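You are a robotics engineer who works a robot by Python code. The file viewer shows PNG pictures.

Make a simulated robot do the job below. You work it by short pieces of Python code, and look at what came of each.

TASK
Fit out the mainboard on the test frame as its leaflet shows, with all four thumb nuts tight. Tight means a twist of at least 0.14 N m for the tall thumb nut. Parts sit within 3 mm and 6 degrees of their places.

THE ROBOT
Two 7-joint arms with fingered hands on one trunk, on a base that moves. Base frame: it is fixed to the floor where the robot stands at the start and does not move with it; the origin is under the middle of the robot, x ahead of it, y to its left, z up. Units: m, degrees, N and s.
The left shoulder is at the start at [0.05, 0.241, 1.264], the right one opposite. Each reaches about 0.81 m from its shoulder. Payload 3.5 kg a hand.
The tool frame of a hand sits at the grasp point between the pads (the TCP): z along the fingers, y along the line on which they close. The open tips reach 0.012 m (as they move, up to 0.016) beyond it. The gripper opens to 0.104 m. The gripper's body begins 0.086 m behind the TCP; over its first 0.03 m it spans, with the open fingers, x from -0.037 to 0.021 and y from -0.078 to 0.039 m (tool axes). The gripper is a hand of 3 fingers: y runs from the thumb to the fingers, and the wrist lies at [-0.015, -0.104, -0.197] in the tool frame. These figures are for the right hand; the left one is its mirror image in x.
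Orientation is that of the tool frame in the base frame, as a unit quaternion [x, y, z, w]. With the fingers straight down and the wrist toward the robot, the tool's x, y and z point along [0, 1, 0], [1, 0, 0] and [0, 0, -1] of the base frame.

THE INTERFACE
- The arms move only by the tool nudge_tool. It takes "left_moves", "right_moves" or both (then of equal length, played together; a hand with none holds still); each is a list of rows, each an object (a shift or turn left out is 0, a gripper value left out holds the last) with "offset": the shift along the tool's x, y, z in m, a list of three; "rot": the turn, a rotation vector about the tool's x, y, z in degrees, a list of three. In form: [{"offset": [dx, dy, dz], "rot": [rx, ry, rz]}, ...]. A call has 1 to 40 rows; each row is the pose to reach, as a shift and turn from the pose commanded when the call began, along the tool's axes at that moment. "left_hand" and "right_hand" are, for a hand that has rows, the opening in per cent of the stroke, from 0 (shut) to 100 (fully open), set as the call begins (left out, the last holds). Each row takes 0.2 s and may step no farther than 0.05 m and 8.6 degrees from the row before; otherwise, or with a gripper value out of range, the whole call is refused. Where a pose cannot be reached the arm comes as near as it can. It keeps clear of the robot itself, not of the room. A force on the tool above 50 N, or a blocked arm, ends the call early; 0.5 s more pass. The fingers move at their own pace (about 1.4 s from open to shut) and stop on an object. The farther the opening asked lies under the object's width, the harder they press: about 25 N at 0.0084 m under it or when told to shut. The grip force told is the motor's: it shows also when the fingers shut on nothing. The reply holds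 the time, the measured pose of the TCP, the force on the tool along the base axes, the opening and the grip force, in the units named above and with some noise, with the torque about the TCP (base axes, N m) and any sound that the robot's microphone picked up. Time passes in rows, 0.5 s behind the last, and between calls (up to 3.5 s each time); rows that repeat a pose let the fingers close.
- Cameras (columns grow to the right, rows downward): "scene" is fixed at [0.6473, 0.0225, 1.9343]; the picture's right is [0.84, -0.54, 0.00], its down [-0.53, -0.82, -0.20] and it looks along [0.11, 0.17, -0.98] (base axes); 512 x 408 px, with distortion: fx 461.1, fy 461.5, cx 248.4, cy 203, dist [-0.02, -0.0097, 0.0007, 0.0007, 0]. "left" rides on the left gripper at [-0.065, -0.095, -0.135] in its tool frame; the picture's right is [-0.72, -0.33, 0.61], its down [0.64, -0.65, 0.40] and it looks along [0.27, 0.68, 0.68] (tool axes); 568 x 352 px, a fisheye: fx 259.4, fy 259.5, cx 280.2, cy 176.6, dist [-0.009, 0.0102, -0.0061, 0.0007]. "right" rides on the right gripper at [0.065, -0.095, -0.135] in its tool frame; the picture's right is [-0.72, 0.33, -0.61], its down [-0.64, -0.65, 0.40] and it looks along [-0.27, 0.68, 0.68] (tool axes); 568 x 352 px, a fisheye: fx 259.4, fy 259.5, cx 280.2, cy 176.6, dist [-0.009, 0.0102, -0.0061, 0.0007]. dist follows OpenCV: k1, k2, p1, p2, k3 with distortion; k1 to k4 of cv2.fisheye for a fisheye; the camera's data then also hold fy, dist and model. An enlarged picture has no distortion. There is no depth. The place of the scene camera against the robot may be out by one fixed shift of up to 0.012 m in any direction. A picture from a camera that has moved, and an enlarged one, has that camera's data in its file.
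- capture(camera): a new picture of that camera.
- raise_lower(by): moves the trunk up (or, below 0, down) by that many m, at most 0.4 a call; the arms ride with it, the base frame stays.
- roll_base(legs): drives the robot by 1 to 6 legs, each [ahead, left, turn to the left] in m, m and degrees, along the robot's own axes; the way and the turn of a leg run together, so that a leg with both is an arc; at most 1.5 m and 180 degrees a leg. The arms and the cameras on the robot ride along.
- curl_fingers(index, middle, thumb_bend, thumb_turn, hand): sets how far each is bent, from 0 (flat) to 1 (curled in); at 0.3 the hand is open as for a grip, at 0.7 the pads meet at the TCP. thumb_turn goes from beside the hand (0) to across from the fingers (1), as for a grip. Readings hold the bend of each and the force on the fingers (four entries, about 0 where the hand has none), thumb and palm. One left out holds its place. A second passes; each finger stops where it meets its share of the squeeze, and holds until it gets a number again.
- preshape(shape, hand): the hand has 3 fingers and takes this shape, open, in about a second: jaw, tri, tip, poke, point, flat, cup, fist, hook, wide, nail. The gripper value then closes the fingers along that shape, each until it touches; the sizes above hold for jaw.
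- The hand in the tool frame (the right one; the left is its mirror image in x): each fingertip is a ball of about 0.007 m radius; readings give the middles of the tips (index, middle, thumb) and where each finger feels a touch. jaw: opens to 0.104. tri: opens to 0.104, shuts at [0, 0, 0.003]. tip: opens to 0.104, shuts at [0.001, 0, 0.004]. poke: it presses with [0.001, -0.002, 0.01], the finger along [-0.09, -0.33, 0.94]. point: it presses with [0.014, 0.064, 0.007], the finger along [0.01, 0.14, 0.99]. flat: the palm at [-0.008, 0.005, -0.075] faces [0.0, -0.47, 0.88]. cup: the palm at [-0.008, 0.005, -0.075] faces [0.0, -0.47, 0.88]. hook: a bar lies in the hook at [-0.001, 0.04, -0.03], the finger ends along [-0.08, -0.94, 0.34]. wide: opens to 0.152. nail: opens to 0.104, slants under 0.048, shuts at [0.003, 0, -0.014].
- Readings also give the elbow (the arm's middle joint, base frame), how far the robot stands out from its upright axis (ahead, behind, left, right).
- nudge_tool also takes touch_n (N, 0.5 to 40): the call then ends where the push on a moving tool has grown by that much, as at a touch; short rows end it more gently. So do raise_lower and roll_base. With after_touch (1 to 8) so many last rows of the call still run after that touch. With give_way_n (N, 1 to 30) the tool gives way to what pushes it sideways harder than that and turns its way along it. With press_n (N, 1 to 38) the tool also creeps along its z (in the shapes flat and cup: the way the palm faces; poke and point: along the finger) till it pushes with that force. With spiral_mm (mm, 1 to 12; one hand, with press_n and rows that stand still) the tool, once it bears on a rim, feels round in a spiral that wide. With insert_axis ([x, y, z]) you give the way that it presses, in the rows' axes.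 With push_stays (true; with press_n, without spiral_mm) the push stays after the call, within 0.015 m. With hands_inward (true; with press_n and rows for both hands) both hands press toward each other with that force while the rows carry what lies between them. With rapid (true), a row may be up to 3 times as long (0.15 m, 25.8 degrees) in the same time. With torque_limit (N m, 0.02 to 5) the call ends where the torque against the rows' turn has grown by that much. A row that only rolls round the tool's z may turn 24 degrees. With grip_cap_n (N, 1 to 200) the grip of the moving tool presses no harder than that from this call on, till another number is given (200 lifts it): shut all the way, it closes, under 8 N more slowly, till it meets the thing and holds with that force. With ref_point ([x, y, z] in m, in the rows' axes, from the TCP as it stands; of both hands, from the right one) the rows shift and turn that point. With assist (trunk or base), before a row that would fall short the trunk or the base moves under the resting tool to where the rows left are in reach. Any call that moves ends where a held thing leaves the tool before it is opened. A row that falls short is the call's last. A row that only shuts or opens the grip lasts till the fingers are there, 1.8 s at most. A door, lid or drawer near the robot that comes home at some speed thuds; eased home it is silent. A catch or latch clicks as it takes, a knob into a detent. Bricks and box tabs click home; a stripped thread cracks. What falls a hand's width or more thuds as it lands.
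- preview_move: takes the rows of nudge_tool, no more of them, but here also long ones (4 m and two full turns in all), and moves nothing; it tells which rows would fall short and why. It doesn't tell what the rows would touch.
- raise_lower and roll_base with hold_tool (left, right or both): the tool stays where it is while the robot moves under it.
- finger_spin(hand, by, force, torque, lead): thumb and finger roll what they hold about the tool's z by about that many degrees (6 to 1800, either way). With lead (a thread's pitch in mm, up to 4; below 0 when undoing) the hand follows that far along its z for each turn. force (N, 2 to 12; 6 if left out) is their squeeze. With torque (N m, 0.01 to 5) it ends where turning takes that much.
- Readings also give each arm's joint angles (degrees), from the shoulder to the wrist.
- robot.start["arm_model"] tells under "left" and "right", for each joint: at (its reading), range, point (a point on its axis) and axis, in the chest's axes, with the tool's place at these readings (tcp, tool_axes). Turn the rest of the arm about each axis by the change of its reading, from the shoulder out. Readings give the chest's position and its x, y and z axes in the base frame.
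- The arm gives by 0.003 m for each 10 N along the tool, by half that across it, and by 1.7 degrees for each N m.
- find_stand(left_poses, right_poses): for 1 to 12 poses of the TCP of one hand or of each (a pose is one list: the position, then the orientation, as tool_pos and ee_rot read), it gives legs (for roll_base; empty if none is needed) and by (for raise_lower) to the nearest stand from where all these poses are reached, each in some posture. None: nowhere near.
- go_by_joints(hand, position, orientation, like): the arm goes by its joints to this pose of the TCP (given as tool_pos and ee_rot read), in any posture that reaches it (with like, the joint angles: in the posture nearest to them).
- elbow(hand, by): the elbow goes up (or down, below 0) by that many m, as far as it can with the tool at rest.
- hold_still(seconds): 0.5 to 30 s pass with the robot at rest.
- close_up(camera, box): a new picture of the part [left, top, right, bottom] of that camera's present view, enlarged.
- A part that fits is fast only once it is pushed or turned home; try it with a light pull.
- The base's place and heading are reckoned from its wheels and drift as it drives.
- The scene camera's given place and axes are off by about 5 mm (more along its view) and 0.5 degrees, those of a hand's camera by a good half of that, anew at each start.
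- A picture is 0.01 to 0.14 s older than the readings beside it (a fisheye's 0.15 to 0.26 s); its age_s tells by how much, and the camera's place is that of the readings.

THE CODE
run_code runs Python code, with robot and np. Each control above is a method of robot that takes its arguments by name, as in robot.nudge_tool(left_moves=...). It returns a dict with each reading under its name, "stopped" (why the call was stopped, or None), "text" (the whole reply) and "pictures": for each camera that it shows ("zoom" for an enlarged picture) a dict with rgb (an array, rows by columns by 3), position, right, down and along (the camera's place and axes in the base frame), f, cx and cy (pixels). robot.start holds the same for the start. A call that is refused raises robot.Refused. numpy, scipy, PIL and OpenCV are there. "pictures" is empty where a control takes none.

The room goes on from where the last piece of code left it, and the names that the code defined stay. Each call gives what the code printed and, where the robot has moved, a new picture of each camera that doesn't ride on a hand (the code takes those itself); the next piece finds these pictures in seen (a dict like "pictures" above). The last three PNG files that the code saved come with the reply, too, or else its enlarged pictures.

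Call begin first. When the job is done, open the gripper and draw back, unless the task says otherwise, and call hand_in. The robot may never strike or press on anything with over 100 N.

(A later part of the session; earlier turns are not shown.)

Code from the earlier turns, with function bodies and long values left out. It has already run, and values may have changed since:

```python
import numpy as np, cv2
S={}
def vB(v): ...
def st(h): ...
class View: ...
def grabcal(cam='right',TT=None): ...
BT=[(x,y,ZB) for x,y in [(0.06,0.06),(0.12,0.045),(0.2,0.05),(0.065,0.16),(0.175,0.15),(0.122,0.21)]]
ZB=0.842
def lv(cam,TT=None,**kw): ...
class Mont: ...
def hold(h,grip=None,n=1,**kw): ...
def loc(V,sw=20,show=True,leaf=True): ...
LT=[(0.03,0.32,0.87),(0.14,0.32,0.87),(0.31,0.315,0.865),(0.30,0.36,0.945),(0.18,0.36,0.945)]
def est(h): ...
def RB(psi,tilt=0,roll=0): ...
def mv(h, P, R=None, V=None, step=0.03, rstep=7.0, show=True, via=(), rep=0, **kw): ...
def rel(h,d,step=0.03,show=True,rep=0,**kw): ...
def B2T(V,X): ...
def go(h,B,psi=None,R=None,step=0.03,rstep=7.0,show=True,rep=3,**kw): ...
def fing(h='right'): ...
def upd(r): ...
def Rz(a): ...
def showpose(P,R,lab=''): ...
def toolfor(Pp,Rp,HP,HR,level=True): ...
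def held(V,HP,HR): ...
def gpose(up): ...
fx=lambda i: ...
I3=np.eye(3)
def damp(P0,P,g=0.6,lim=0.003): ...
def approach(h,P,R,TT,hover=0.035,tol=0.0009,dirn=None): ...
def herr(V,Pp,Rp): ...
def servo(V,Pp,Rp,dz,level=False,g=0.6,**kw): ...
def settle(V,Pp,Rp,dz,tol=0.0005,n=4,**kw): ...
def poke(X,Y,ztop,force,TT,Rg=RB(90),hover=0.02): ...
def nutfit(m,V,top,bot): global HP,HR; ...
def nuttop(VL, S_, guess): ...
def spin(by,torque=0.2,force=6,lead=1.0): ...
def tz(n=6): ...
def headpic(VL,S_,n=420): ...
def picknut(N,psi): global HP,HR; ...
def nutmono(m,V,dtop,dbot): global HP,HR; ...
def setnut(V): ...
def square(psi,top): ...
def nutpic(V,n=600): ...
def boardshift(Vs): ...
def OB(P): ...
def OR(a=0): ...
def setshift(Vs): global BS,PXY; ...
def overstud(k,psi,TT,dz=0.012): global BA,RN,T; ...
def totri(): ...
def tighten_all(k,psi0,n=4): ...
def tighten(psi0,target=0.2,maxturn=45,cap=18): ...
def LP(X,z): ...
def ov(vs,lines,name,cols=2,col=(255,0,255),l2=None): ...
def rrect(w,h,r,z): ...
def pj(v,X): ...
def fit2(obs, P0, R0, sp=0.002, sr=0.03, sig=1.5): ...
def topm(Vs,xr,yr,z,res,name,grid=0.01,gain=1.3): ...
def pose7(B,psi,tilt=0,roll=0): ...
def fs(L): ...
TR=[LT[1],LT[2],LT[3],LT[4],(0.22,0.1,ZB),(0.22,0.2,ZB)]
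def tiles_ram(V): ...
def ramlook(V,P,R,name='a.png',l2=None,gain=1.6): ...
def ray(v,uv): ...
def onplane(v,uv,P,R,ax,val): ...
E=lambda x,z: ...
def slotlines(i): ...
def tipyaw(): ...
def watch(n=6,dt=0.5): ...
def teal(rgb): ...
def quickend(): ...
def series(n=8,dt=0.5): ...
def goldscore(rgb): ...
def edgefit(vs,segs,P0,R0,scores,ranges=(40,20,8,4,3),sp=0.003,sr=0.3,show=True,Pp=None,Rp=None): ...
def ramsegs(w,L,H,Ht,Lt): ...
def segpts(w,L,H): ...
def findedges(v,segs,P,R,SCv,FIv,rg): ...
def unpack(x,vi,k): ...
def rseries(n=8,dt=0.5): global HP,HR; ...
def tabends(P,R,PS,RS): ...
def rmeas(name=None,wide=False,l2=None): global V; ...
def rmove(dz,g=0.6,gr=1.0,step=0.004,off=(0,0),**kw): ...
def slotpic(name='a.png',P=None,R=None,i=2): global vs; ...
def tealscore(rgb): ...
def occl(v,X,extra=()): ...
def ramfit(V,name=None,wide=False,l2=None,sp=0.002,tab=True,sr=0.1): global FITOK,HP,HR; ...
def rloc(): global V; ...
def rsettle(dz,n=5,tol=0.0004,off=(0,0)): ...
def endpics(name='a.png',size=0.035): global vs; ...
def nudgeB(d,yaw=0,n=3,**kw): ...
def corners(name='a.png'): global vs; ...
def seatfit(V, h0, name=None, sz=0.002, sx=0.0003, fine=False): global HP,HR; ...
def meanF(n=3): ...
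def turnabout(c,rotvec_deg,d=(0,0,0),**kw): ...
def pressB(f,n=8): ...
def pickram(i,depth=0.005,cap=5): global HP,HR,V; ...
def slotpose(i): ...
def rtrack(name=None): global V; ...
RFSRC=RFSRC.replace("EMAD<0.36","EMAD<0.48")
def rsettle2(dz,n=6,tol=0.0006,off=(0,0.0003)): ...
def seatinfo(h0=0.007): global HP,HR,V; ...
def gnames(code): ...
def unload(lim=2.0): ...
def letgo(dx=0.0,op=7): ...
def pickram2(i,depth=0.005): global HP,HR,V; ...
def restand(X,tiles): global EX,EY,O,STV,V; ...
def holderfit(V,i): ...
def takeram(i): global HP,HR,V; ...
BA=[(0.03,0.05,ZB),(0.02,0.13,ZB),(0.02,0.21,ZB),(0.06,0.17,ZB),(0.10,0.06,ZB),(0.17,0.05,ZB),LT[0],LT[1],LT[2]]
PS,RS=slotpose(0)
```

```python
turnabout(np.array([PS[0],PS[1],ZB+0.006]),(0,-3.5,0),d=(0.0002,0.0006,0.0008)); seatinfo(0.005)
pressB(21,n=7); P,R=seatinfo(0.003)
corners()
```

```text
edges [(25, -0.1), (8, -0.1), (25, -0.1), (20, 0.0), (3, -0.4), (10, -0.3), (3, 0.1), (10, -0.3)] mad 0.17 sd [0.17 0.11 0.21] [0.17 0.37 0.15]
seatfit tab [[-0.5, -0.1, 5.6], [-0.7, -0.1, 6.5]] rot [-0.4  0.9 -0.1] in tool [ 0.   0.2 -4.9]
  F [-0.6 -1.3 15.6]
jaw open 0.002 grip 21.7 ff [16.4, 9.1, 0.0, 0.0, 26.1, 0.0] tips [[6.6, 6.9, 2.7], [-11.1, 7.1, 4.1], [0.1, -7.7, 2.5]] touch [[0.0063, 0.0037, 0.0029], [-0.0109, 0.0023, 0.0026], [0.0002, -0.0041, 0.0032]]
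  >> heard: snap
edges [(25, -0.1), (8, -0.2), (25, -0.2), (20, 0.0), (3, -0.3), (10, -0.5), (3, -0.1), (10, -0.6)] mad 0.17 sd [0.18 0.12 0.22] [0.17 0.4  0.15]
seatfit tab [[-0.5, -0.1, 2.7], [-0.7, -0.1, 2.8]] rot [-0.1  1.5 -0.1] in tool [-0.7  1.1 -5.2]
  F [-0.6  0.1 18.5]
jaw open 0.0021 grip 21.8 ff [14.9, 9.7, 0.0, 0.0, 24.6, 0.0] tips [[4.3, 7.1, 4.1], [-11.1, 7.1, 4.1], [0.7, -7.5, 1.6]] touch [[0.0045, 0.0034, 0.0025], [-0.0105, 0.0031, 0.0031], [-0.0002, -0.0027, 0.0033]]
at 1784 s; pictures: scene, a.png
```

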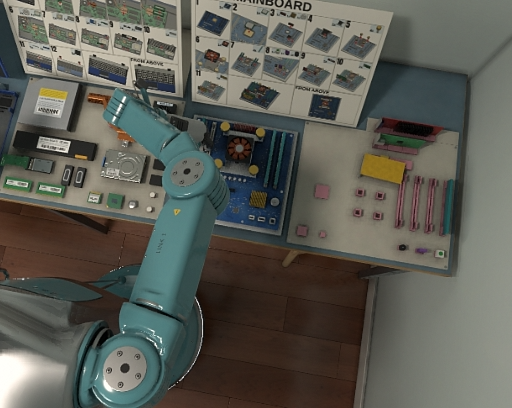

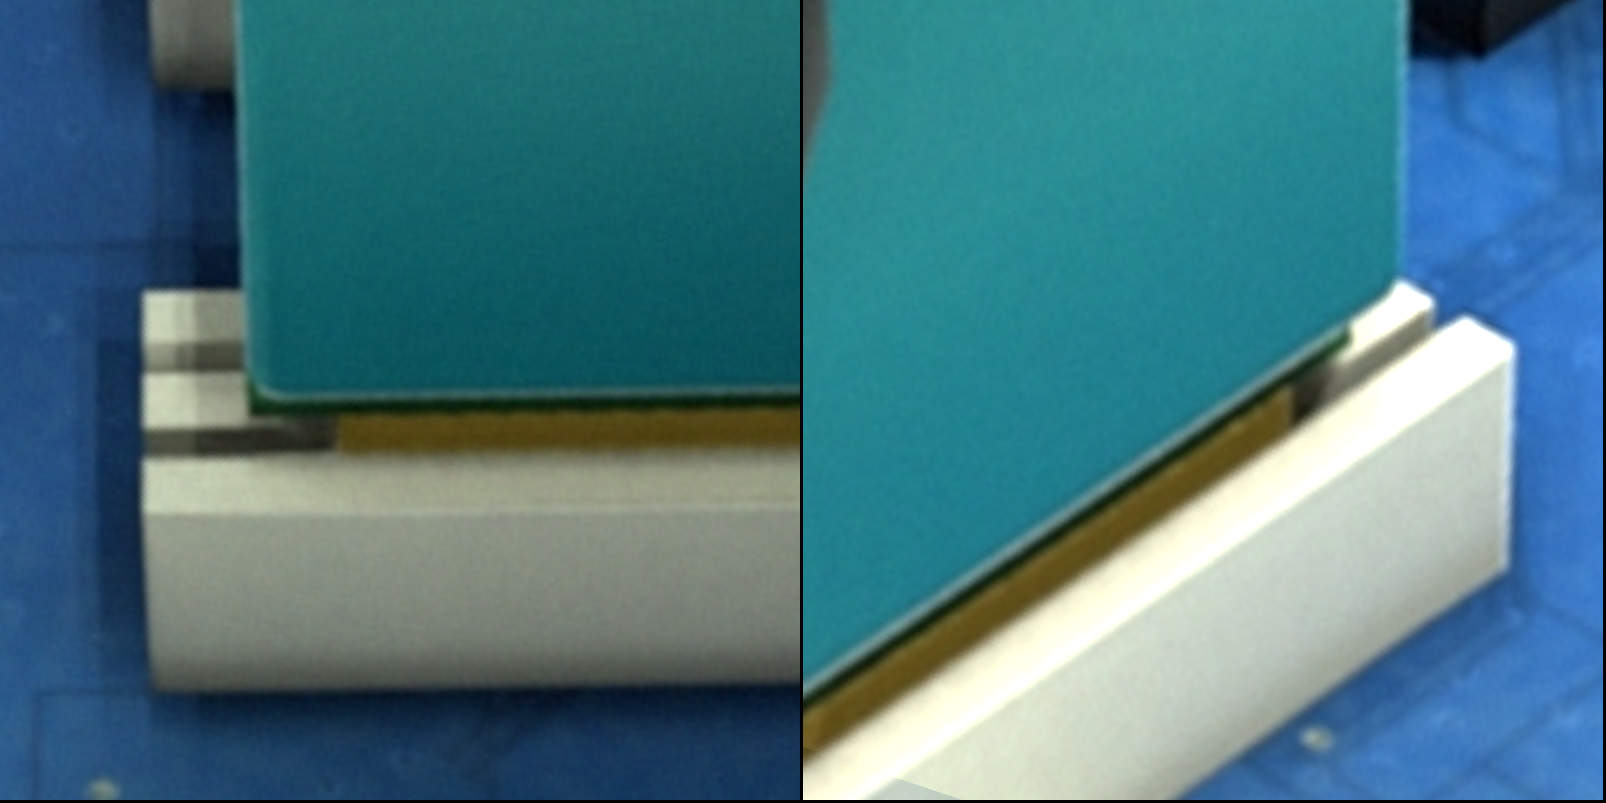

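```python
letgo(0.0,op=12)
rel('right',(0,0,0.03),step=0.01,show=False)
go('right',(0.04,0.165,0.97),psi=5)
V=lv('right',BA); P,R=seatfit(V,0.002)
go('right',(0.05,0.14,0.99),psi=30,show=False)
print(restand(-0.02,BT+LT[:4]))
go('right',(0.42,0.12,1.0),psi=45)
V=lv('right',TR); WV=[V]
vs=[V.look(np.array([0.69,0.42,0.87]),0.3,gain=1.2)]
Vs_=View('scene'); 
try: loc(grabcal('scene'))
except Exception as ex: print(ex)
Vs_=lv('scene',BT+LT[:3]) if False else Vs_
vs.append(Vs_.look(np.array([0.69,0.42,0.87]),0.3,gain=1.5))
vs.append(V.look(np.array([0.68,0.15,0.80]),0.3,gain=1.2))
vs.append(Vs_.look(np.array([0.68,-0.1,0.2]),0.7,gain=1.5))
mw=Mont(vs,'a.png')
```

```text
F [-0.5 -0.3 18.4]
F [-1.2 -1.2 10.9]
F [0.1 0.2 5.2]
F [-0.   2.6  2.7]
jaw open 0.0113 grip 0.0 ff [0.0, 0.1, 0.1, 0.0, 0.1, 0.0] tips [[6.3, 12.6, 4.2], [-10.7, 13.7, 3.4], [0.8, -14.1, 2.4]] touch None
right B [ 26.1 167.9 889. ] psi 1.3 z [ 0.136 -0.022 -0.99 ] F [-0.  -0.3  0.2] T [ 0.    0.03 -0.02] open 0.0119 grip 0.0 q [81, 12, -108, 67, 63, -106, 149] elb [  99.   -0. 1186.] stop None
right B [ 39.  161.3 970.4] psi 5.1 z [-0.005  0.004 -1.   ] F [-0.1 -0.6  0.2] T [ 0.03 -0.02 -0.01] open 0.0119 grip 0.0 q [93, 25, -106, 88, 70, -105, 149] elb [ 165.   -6. 1246.] stop None
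loc right [112, 176] rms 0.15 sd [0.1  0.14 0.08] tcp [ 38.44 161.93 970.24] vs read [-0.6  1.4  0.3] rot [0.17 0.12 0.14]
edges [(25, -0.0), (14, 0.0), (25, -0.1), (20, 0.1), (3, -0.8), (10, 0.2), (3, -2.0), (10, 0.1)] mad 0.11 sd [0.14 0.14 0.43] [0.38 0.2  0.14]
seatfit tab [[-0.1, -0.0, 2.0], [-0.1, -0.0, 1.8]] rot [ 0.1 -0.1 -0. ] in tool [  7.  -12.8  93.9]
base (array([-0.0229, -0.3434]), np.float64(90.40425196959899)) None
loc right [275, 237] rms 0.26 sd [0.07 0.09 0.04] tcp [205.13 141.79 989.76] vs read [1.2 1.  0. ] rot [-0.01  0.18  0.16]
frame moved [-1.6 -0.4] -0.16 resid [[0.0, -0.0, 0.0]]
loc right [276, 240] rms 0.26 sd [0.07 0.09 0.04] tcp [205.1  141.79 989.78] vs read [-0.  0.  0.] rot [-0.02  0.17 -0.  ]
right B [205.2 141.8 989.2] psi 30.1 z [ 0.006  0.001 -1.   ] F [ 0.2 -0.9 -1.2] T [0.02 0.03 0.02] open 0.0119 grip 0.0 q [98, 34, -110, 108, 61, -99, 136] elb [ 368.  -22. 1273.] stop None
True
right B [ 420.6  120.3 1001.7] psi 44.9 z [-0.    -0.002 -1.   ] F [-0.7 -0.4 -0.5] T [-0.02  0.02  0.  ] open 0.0119 grip 0.1 q [105, 76, -115, 115, 47, -75, 95] elb [ 506. -188. 1272.] stop None
loc right [13, 124] rms 0.10 sd [0.32 0.41 0.31] tcp [ 420.76  119.67 1001.23] vs read [ 0.1  0.2 -0.3] rot [ 0.05  0.11 -0.11]
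'scene'
at 1803 s; pictures: scene, a.png
```

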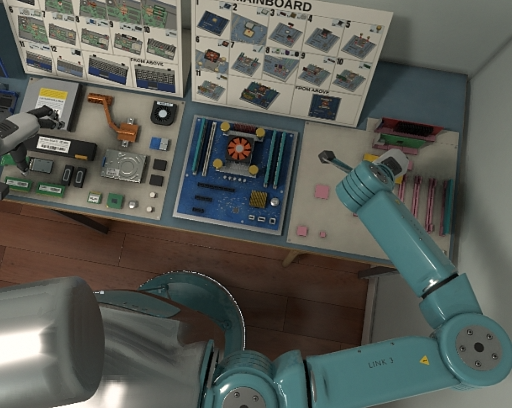

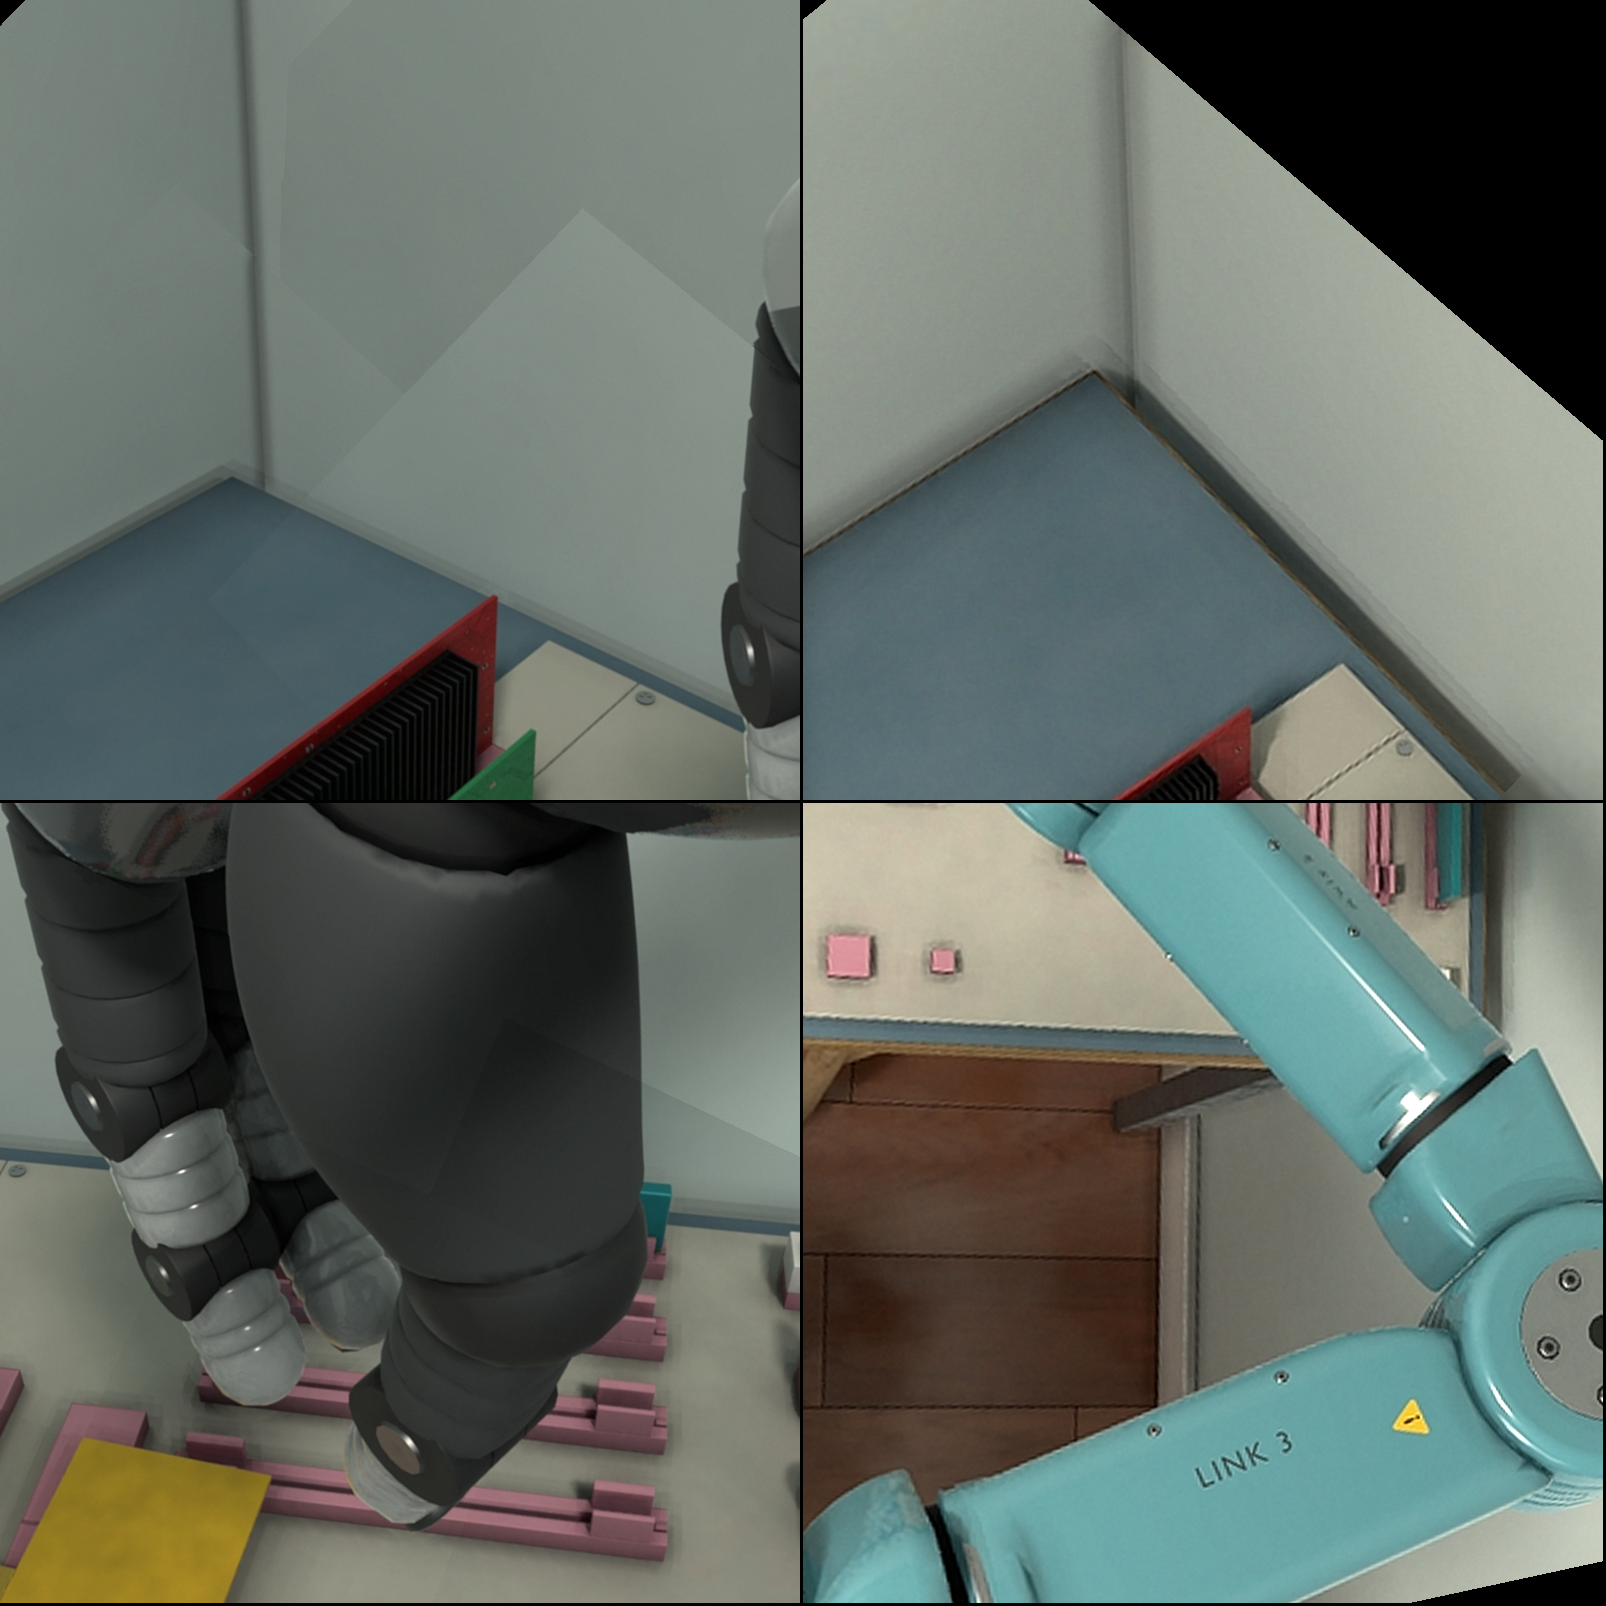

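```python
def onz2(v,uv,z):
    o_,d_=ray(v,uv); return o_+d_*(z-o_[2])/d_[2]
def tri2(*obs):
    A_=np.zeros((3,3)); b_=np.zeros(3)
    for v_,uv in obs:
        o_,d_=ray(v_,uv); M_=np.eye(3)-np.outer(d_,d_); A_+=M_; b_+=M_@o_
    X=np.linalg.solve(A_,b_); return X,[round(float(np.linalg.norm(pj(v_,X)[0]-uv)),1) for v_,uv in obs]
t1=onz2(vs[0],(232,477),0.82); t2=onz2(vs[1],(1095-803,372),0.82); print('table corner',t1,t2)
print('mat corner',onz2(vs[0],(548,641),0.823),onz2(vs[1],(1343-803,664),0.823))
o1,d1=ray(vs[0],(257,300)); o2,d2=ray(vs[1],(1129-803,200)); o2=o2+(t1-t2)
s_=np.linalg.solve(np.c_[d1[:2],-d2[:2]],(o2-o1)[:2]); print('wall corner',o1[:2]+s_[0]*d1[:2], 'on table back line',o1[:2]+d1[:2]*(t1[1]-o1[1])/d1[1],o1[:2]+d1[:2]*(t1[1]+0.02-o1[1])/d1[1])
print('skirting floor',onz2(vs[3],(1158-803,1300-803),0.0),[onz2(vs[3],(1198-803,1300-803),z).round(3) for z in (0.06,0.08,0.1)])
print(onz2(vs[3],(1472-803,950-803),0.823),onz2(vs[3],(1484-803,950-803),0.82))
```

```text
table corner [0.667  0.4896 0.82  ] [0.688  0.4848 0.82  ]
mat corner [0.6564 0.3258 0.823 ] [0.6754 0.3195 0.823 ]
wall corner [0.6875 0.4914] on table back line [0.6858 0.4896] [0.7052 0.5096]
skirting floor [ 0.6895 -0.1871  0.    ] [array([ 0.713, -0.187,  0.06 ]), array([ 0.708, -0.186,  0.08 ]), array([ 0.703, -0.186,  0.1  ])]
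[0.6745 0.0247 0.823 ] [0.6833 0.0255 0.82  ]
at 1803 s; pictures: none, as the robot has not moved
```

```python
upd(robot.elbow(hand='right',by=-0.08)); st('right')
hold('right',12,n=1)
go('right',(0.52,0.125,0.95),psi=0,step=0.02,rep=0)
go('right',(0.615,0.125,0.89),psi=0,step=0.015,rep=2)
V=est('right')
r=mv('right',np.array([0.6355,0.1245,0.888]),RB(0),V,step=0.002,rep=2,touch_n=2); print(S.get('right_touch'))
V=est('right'); Tm=holderfit(V,3); print(B2T(V,Tm)*1000)
```

```text
right B [ 420.4  120.5 1001.6] psi 44.9 z [-0.    -0.002 -1.   ] F [0.8 0.6 0.1] T [ 0.02 -0.04 -0.02] open 0.0119 grip 0.1 q [45, 73, -46, 115, 40, -87, 83] elb [ 502. -202. 1199.] stop None
right B [520.4 124.7 950.4] psi 0.1 z [ 0.002 -0.001 -1.   ] F [-0.4  0.   0.3] T [-0.01  0.01 -0.02] open 0.0119 grip 0.1 q [47, 61, -45, 87, 33, -100, 104] elb [ 475. -165. 1160.] stop None
right B [613.8 126.5 892.2] psi 0.3 z [ 0.  0. -1.] F [0.6 0.3 0.2] T [ 0.01  0.02 -0.02] open 0.0119 grip 0.1 q [45, 58, -44, 63, 31, -80, 93] elb [ 466. -162. 1146.] stop None
right B [635.7 124.5 887. ] psi -0.2 z [-0.002  0.001 -1.   ] F [ 0.1 -0.4 -0.1] T [-0.01 -0.01 -0.01] open 0.0119 grip 0.1 q [46, 58, -44, 57, 31, -76, 90] elb [ 465. -153. 1147.] stop None
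None
holder fit [-0.6 -0.   0.6] 54 0.16
[ 0.5584 -1.5855 30.5612]
at 1812 s; pictures: scene, 4769_zoom.png
```

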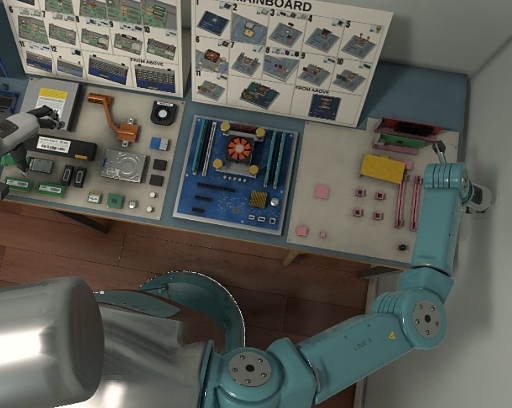

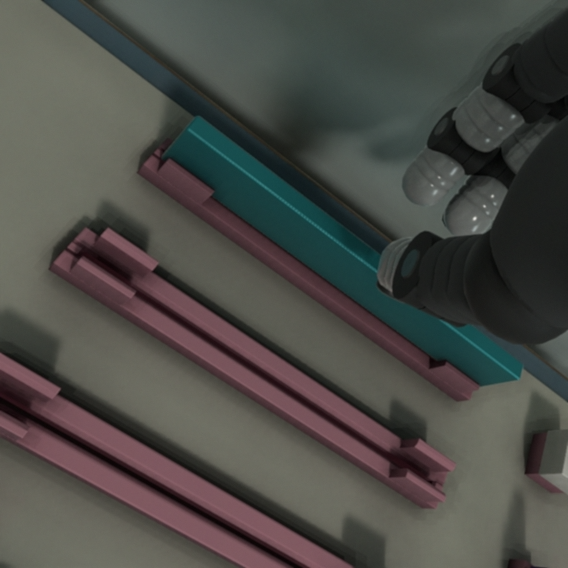

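```python
Pg=Tm+[0.0,0.0,0.0037-0.0058]
mv('right',Pg+[0,0,0.009],RB(0),V,step=0.006,rep=2,touch_n=2.5,show=False)
for k_ in range(3):
    V=est('right'); Tm=holderfit(V,3); Pg=Tm+[0.0,0.0,0.0037-0.0058]
    print('err',((V.P-Pg)*1000).round(1),vB(S['right_ft_force']).round(1),S['stopped'],S.get('right_touch'))
    if np.abs(V.P-Pg).max()<0.001 or k_==2: break
    mv('right',damp(V.P,Pg,0.6)*[1,1,0]+[0,0,Pg[2] if k_==0 else (Pg[2]+V.P[2])/2],RB(0),V,step=0.003,rep=2,touch_n=2.5,show=False)
hold('right',0,n=6,grip_cap_n=5); fing()
V=est('right'); Tm=holderfit(V,3); HP=B2T(V,Tm); HR=V.Rt.T@I3; print(HP*1000)
assert HP[2]<-0.0005
r=rel('right',(0,0,0.016),step=0.003,touch_n=6); assert not r['stopped']
rel('right',(-0.01,0,0.07),step=0.012,rep=0,show=False)
go('right',(0.31,0.12,0.945),psi=0,step=0.015,show=False,rep=0)
go('right',(0.31,0.17,0.885),psi=0,step=0.01)
BA4=[(0.12,0.06,ZB),(0.17,0.03,ZB),(0.22,0.05,ZB),(0.18,0.17,ZB),(0.22,0.2,ZB),(0.21,0.11,ZB),LT[2],LT[3]]
V=lv('right',BA4); ramfit(V,wide=True); upd(robot.hold_still(seconds=1)); V=lv('right',BA4,show=False); ramfit(V,'a.png'); fing()
```

```text
holder fit [-1.  -0.8  0.6] 55 0.25
err [-0.4 -0.4  8. ] [ 0.1  0.3 -0.1] None None
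holder fit [-0.6 -1.3  0.7] 57 0.1
err [-0.1  0.2  0.7] [-0.9  0.3 -0.4] None None
jaw open 0.0008 grip 4.5 ff [3.5, 2.1, 0.0, 0.1, 5.1, 0.0] tips [[7.6, 7.2, 3.8], [-11.2, 7.9, 4.2], [-0.8, -10.0, 2.5]] touch [[0.007, 0.002, 0.0041], [-0.0112, 0.0018, 0.0053], [-0.0005, -0.0037, 0.0028]]
holder fit [-0.6 -1.   0.1] 62 0.22
[ 0.2208  0.1641 -0.7895]
right B [636.1 123.8 870.6] psi -0.2 z [-0.001  0.003 -1.   ] F [-0.4  0.2 -0.2] T [-0.04 -0.02 -0.01] open 0.0008 grip 4.8 q [45, 56, -44, 54, 30, -74, 90] elb [ 458. -154. 1140.] stop None
right B [309.4 169.6 885. ] psi -0.2 z [ 0.005 -0.002 -1.   ] F [-0.8  0.5  0.1] T [-0.   -0.03 -0.04] open 0.0003 grip 5.2 q [69, 36, -85, 79, 46, -103, 135] elb [ 373.  -52. 1156.] stop None
loc right [21, 71] rms 0.39 sd [0.11 0.2  0.07] tcp [308.5  169.59 884.04] vs read [-1.2  0.9 -0.7] rot [ 0.04  0.04 -0.08]
edges [(25, 0.0), (8, -0.0), (25, -0.1), (20, 0.1), (20, 0.1), (16, -0.2), (3, 0.2), (10, -0.1), (3, 0.0), (10, 0.0)] mad 0.14 sd [0.37 0.15 0.4 ] [0.42 0.27 0.32]
OK in tool [ 0.5  0.1 -1. ] rot [-1.8  4.3 -2.7] world [-1.9  4.  -2.9] [308.6 170.1 885. ]
edges [(25, 0.1), (7, 0.1), (25, 0.0), (18, 0.2), (20, -0.0), (16, -0.1), (3, 0.3), (10, -0.1), (3, 0.1), (10, -0.1)] mad 0.09 sd [0.38 0.12 0.43] [0.42 0.27 0.3 ]
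OK in tool [ 0.3 -0.3 -0.8] rot [-1.3  3.4  0.2] world [-1.4  3.1  0. ] [308.3 169.9 885.1]
jaw open 0.0 grip 5.0 ff [3.4, 2.1, 0.0, 0.0, 5.4, 0.1] tips [[6.6, 6.6, 4.6], [-11.2, 7.9, 4.2], [0.3, -9.2, 3.5]] touch [[0.0064, 0.0022, 0.0039], [-0.0105, 0.0014, 0.0036], [-0.0001, -0.004, 0.0044]]
at 1828 s; pictures: scene, a.png
```

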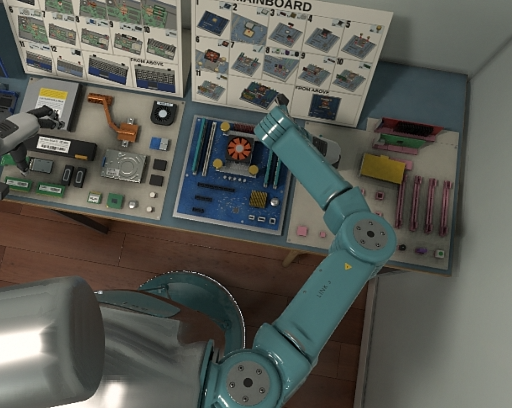

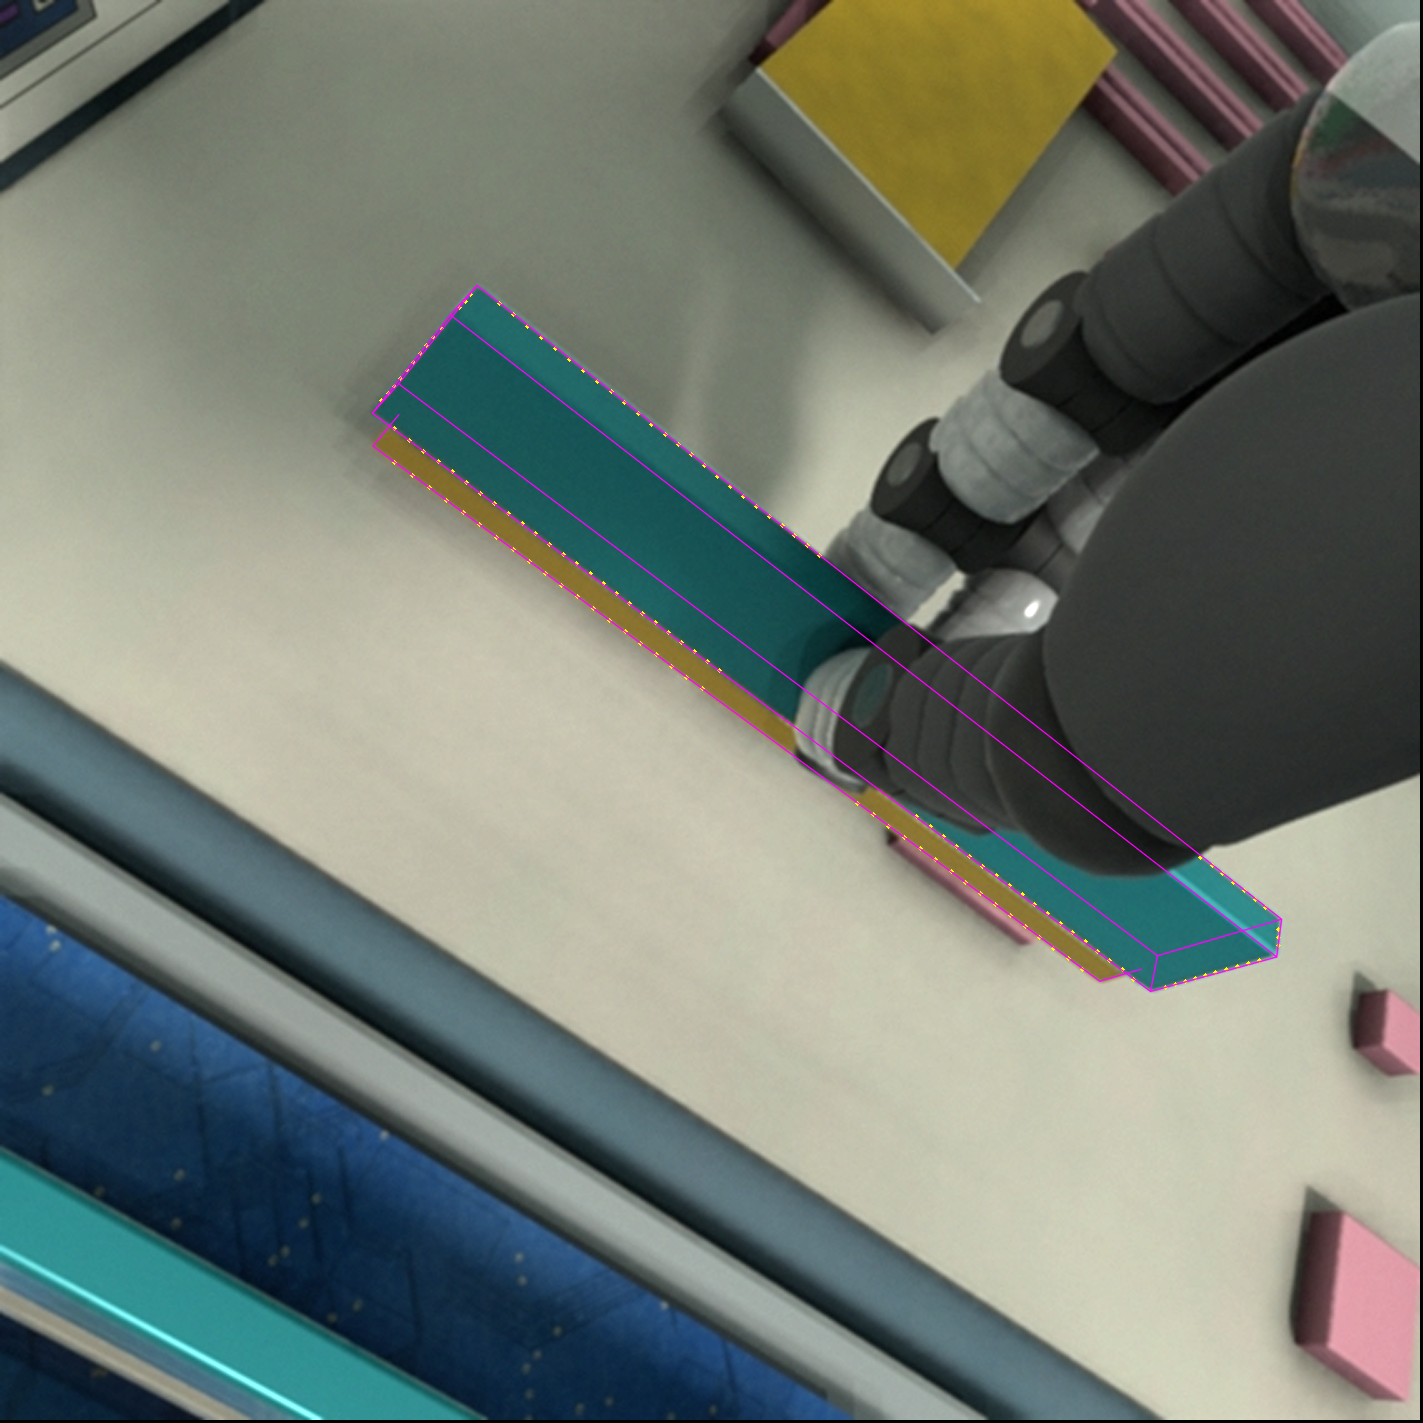

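```python
ZANC=-0.001
def rtrack(name=None):
    global V,HP
    V=lv('right',BA,show=False)
    P,R=ramfit(V,name,wide=False,sp=(0.001,0.001,0.00015),sr=(0.003,0.03,0.06))
    c_=B2T(V,V.t); d_=HP-c_; HP=c_+d_*(ZANC-c_[2])/d_[2]; P,R=held(V,HP,HR)
    e=tabends(P,R,PS,RS); print('  tab',(e*1000).round(1).tolist(),'F',vB(S['right_ft_force']).round(1),V.loc,S['stopped']); return P,R,e
RFSRC=RFSRC.replace("sp=sp,sr=sr)","sp=sp,sr=sr,show=False)"); exec(RFSRC)
rel('right',(0,0,0.08),step=0.012,rep=2)
assert restand(-0.17,BT+LT[:4])
PS,RS=slotpose(1)
Pt,Rt=toolfor(PS+[0,0,0.08],RS,HP,HR,level=False)
mv('right',Pt,Rt,step=0.015,rstep=3,rep=3)
V=lv('right',BA); ramfit(V,wide=True,sp=(0.001,0.001,0.0002),sr=(0.004,0.03,0.1)); assert FITOK
OFF=(-0.0003,0.0001)
rmove(0.04,g=1,gr=1,step=0.008,off=OFF); rtrack(); assert FITOK
rmove(0.018,g=0.8,gr=0.8,step=0.005,off=OFF,touch_n=3); rtrack(); assert FITOK
rmove(0.0115,g=0.7,gr=0.7,step=0.003,off=OFF,touch_n=3); rtrack(); assert FITOK
ok=rsettle2(0.0095,off=OFF,n=7); print(ok)
if ok:
    r=rel('right',(0,0,-0.005),step=0.0007,rep=2,touch_n=2.5,show=False); rtrack(); fing()
corners()
```

```text
right B [309.5 168.9 965. ] psi -0.2 z [ 0.005 -0.002 -1.   ] F [ 0.2 -0.4 -0.2] T [-0.01 -0.01 -0.02] open 0.0002 grip 5.1 q [79, 40, -87, 88, 53, -111, 136] elb [ 393.  -48. 1201.] stop None
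base (array([-0.1684, -0.344 ]), np.float64(90.66416652119463)) None
loc right [127, 200] rms 0.25 sd [0.08 0.1  0.06] tcp [156.96 168.84 964.25] vs read [-3.1  0.8 -0.2] rot [0.05 0.06 0.06]
frame moved [ 2.9 -0.6] -0.06 resid [[0.0, 0.0, -0.2]]
loc right [176, 221] rms 0.32 sd [0.07 0.09 0.05] tcp [156.95 168.93 964.21] vs read [-0.   0.1 -0.3] rot [ 0.04  0.06 -0.02]
right B [157.6 169.  964.1] psi -0.2 z [ 0.    -0.004 -1.   ] F [ 0.7  0.3 -0.4] T [0.01 0.01 0.01] open 0.0002 grip 5.8 q [79, 40, -87, 88, 53, -111, 135] elb [ 241.  -48. 1203.] stop None
right B [ 46.4 166.7 953.5] psi -0.6 z [ 0.057  0.025 -0.998] F [-0.6 -0.5  0.2] T [-0.02 -0.03 -0.01] open 0.0001 grip 4.8 q [89, 22, -105, 82, 68, -108, 153] elb [ 151.   -4. 1231.] stop None
loc right [101, 253] rms 0.16 sd [0.05 0.1  0.06] tcp [ 47.2  166.68 954.07] vs read [0.1 0.3 0.3] rot [-0.03  0.12 -0.11]
OK in tool [ 1.  -0.  -0.8] rot [-1.3  3.4 -2.3] world [ 0.2  0.1 -2.9] [ 47.2 167.7 954.9]
OK in tool [ 0.9  0.4 -0.9] rot [-1.3  5.1 -1.9] world [ 0.   1.8 -0. ] [ 48.6 168.  915.3]
  tab [[-0.7, 0.1, 40.9], [0.0, 0.1, 40.9]] F [ 0.1  0.1 -2.1] True None
OK in tool [ 0.9  0.5 -1.1] rot [-1.3  5.4 -2. ] world [ 0.1  0.5 -0.1] [ 48.1 168.8 891. ]
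  tab [[-0.2, 0.9, 16.4], [0.3, 0.9, 16.3]] F [-0.1  0.1 -0.5] True None
OK in tool [ 0.9  0.5 -1.1] rot [-1.4  5.7 -2.1] world [-0.3  0.2 -0.2] [ 48.4 168.3 886.3]
  tab [[0.4, 0.1, 11.4], [0.6, 0.1, 12.1]] F [-0.1  0.1 -0.8] True None
OK in tool [ 0.9  0.5 -1.1] rot [-1.4  5.4 -2.1] world [-0.4  0.  -0.2] [ 47.2 167.9 886.2]
  tab [[-0.7, -0.3, 11.2], [-0.3, -0.3, 12.0]] F [-0.4 -0.3  0.7] True None
OK in tool [ 0.9  0.4 -1.1] rot [-1.5  5.  -2. ] world [ 0.1 -0.3 -0.6] [ 47.  168.1 885. ]
  tab [[-0.2, 0.1, 10.5], [-0.9, 0.1, 10.3]] F [-0.  -0.7 -0.6] True None
True
OK in tool [ 0.8  0.4 -1. ] rot [-1.6  1.8 -1.7] world [-0.  -3.6 -0.3] [ 46.4 168.1 882.3]
  tab [[0.6, 0.1, 7.9], [0.6, 0.1, 7.9]] F [0.2 0.4 1.1] True stopped in row 7 (right hand): the force on the tool changed by as much as was asked; the commanded pose now lies on the row's line, as far along as the tool got
jaw open 0.0008 grip 5.0 ff [4.1, 2.2, 0.1, 0.1, 5.9, 0.0] tips [[5.8, 7.9, 5.4], [-11.2, 7.9, 4.2], [0.9, -9.9, 3.0]] touch [[0.0065, 0.0036, 0.0034], [-0.0115, 0.0024, 0.0041], [0.0013, -0.0038, 0.0033]]
at 1842 s; pictures: scene, a.png
```

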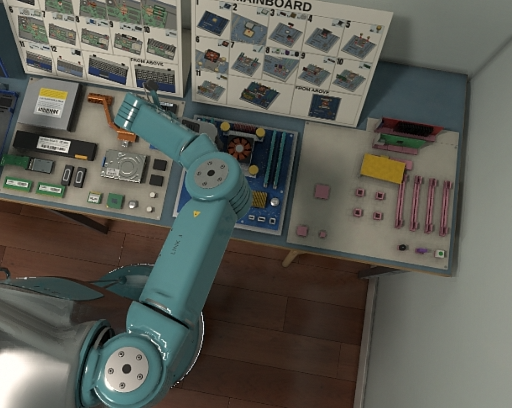

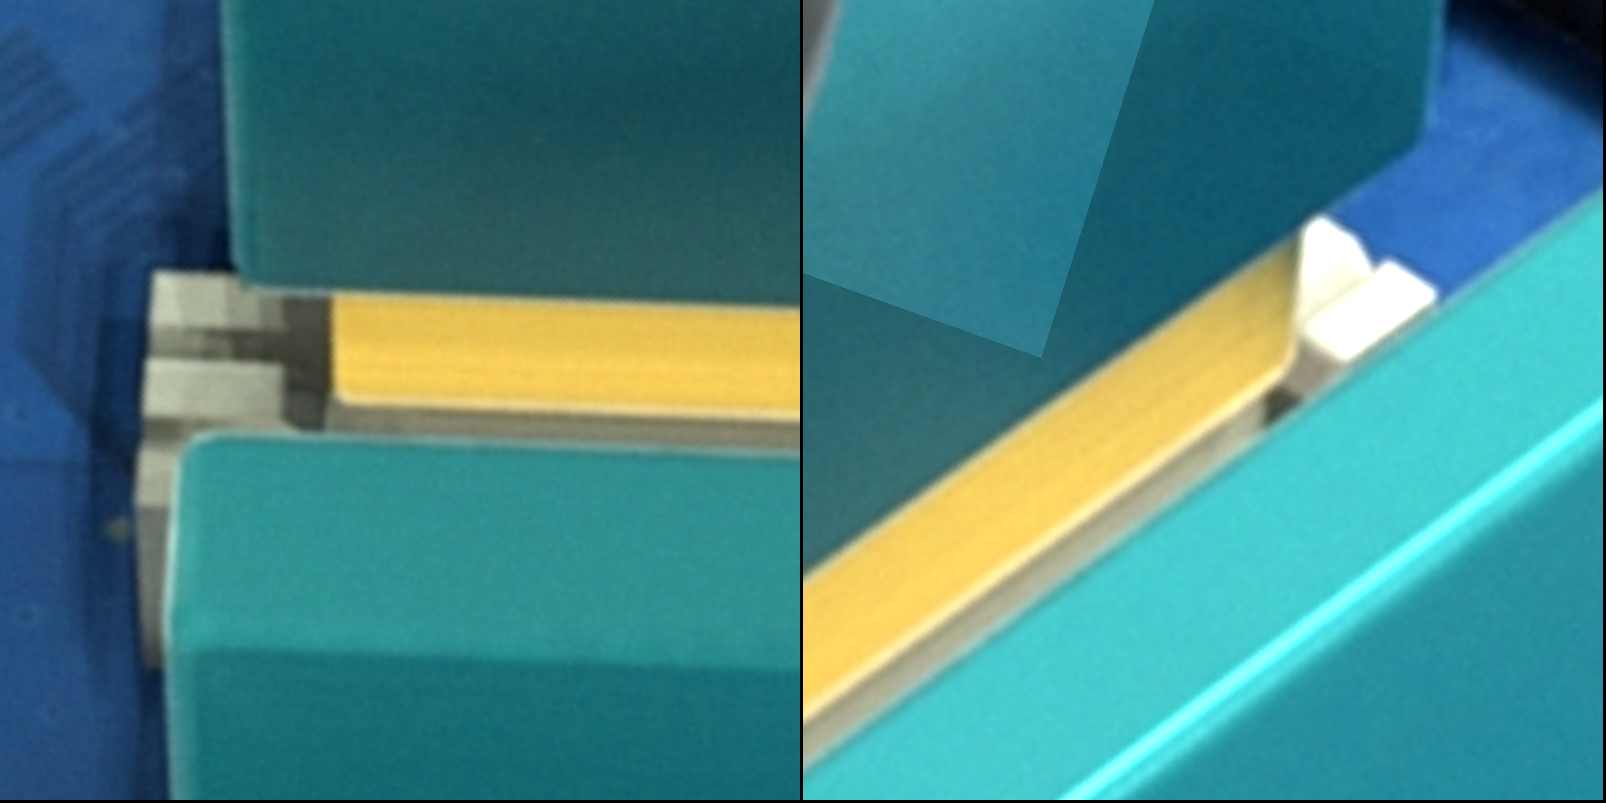

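```python
pressB(2,n=4)
turnabout(np.array([PS[0],PS[1],ZB+0.007]),(0,4,0),d=(0.0018,0.0,0.0)); seatinfo()
pressB(4,n=6); seatinfo()
corners('b.png')
hold('right',0,n=3,grip_cap_n=12)
pressB(9,n=7); P,R=seatinfo()
corners()
```

```text
edges [(25, -0.2), (8, -0.1), (25, -0.1), (16, 0.1), (3, -0.1), (10, -0.0), (3, 0.4), (7, -0.5)] mad 0.10 sd [0.16 0.1  0.25] [0.22 0.31 0.15]
seatfit tab [[-0.1, -0.0, 8.7], [-0.2, -0.0, 9.2]] rot [-0.2  1.  -0. ] in tool [ 0.8 -0.7 -3.1]
  F [0.4 0.2 4.2]
jaw open 0.0009 grip 4.9 ff [4.2, 2.5, 0.1, 0.0, 6.4, 0.0] tips [[6.3, 7.5, 4.7], [-11.2, 7.9, 4.2], [0.9, -9.9, 3.0]] touch [[0.0055, 0.0027, 0.0038], [-0.0106, 0.0018, 0.004], [0.0004, -0.0045, 0.0029]]
edges [(25, -0.1), (8, -0.1), (25, -0.1), (16, 0.1), (3, -0.1), (10, -0.0), (3, 0.6), (8, -0.5)] mad 0.12 sd [0.16 0.1  0.25] [0.21 0.31 0.15]
seatfit tab [[-0.1, -0.0, 8.7], [-0.2, -0.0, 9.2]] rot [-0.2  0.9 -0. ] in tool [ 0.8 -0.8 -3.1]
  F [ 0.1 -0.1  4.5]
jaw open 0.0009 grip 5.5 ff [4.3, 2.5, 0.1, 0.1, 6.6, 0.1] tips [[6.3, 7.5, 4.7], [-11.2, 7.9, 4.2], [0.9, -9.9, 3.0]] touch [[0.0062, 0.0033, 0.0037], [-0.0118, 0.0024, 0.0046], [0.0013, -0.0038, 0.0024]]
edges [(25, -0.2), (8, -0.0), (25, -0.1), (19, 0.1), (3, -0.1), (10, -0.1), (3, 0.3), (9, -0.4)] mad 0.14 sd [0.16 0.09 0.23] [0.2  0.33 0.15]
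seatfit tab [[-0.3, 0.1, 7.8], [-0.4, 0.1, 8.4]] rot [-0.3  3.6 -0.1] in tool [ 0.6 -0.1 -3.6]
  F [ 0.4 -1.2  8.6]
jaw open 0.0008 grip 11.8 ff [8.4, 4.1, 0.0, 0.0, 12.7, 0.0] tips [[6.3, 7.5, 4.7], [-10.7, 6.8, 4.7], [0.3, -8.0, 3.3]] touch [[0.0057, 0.0038, 0.0037], [-0.0112, 0.0015, 0.0039], [-0.0003, -0.003, 0.0035]]
at 1849 s; pictures: scene, b.png, a.png
```

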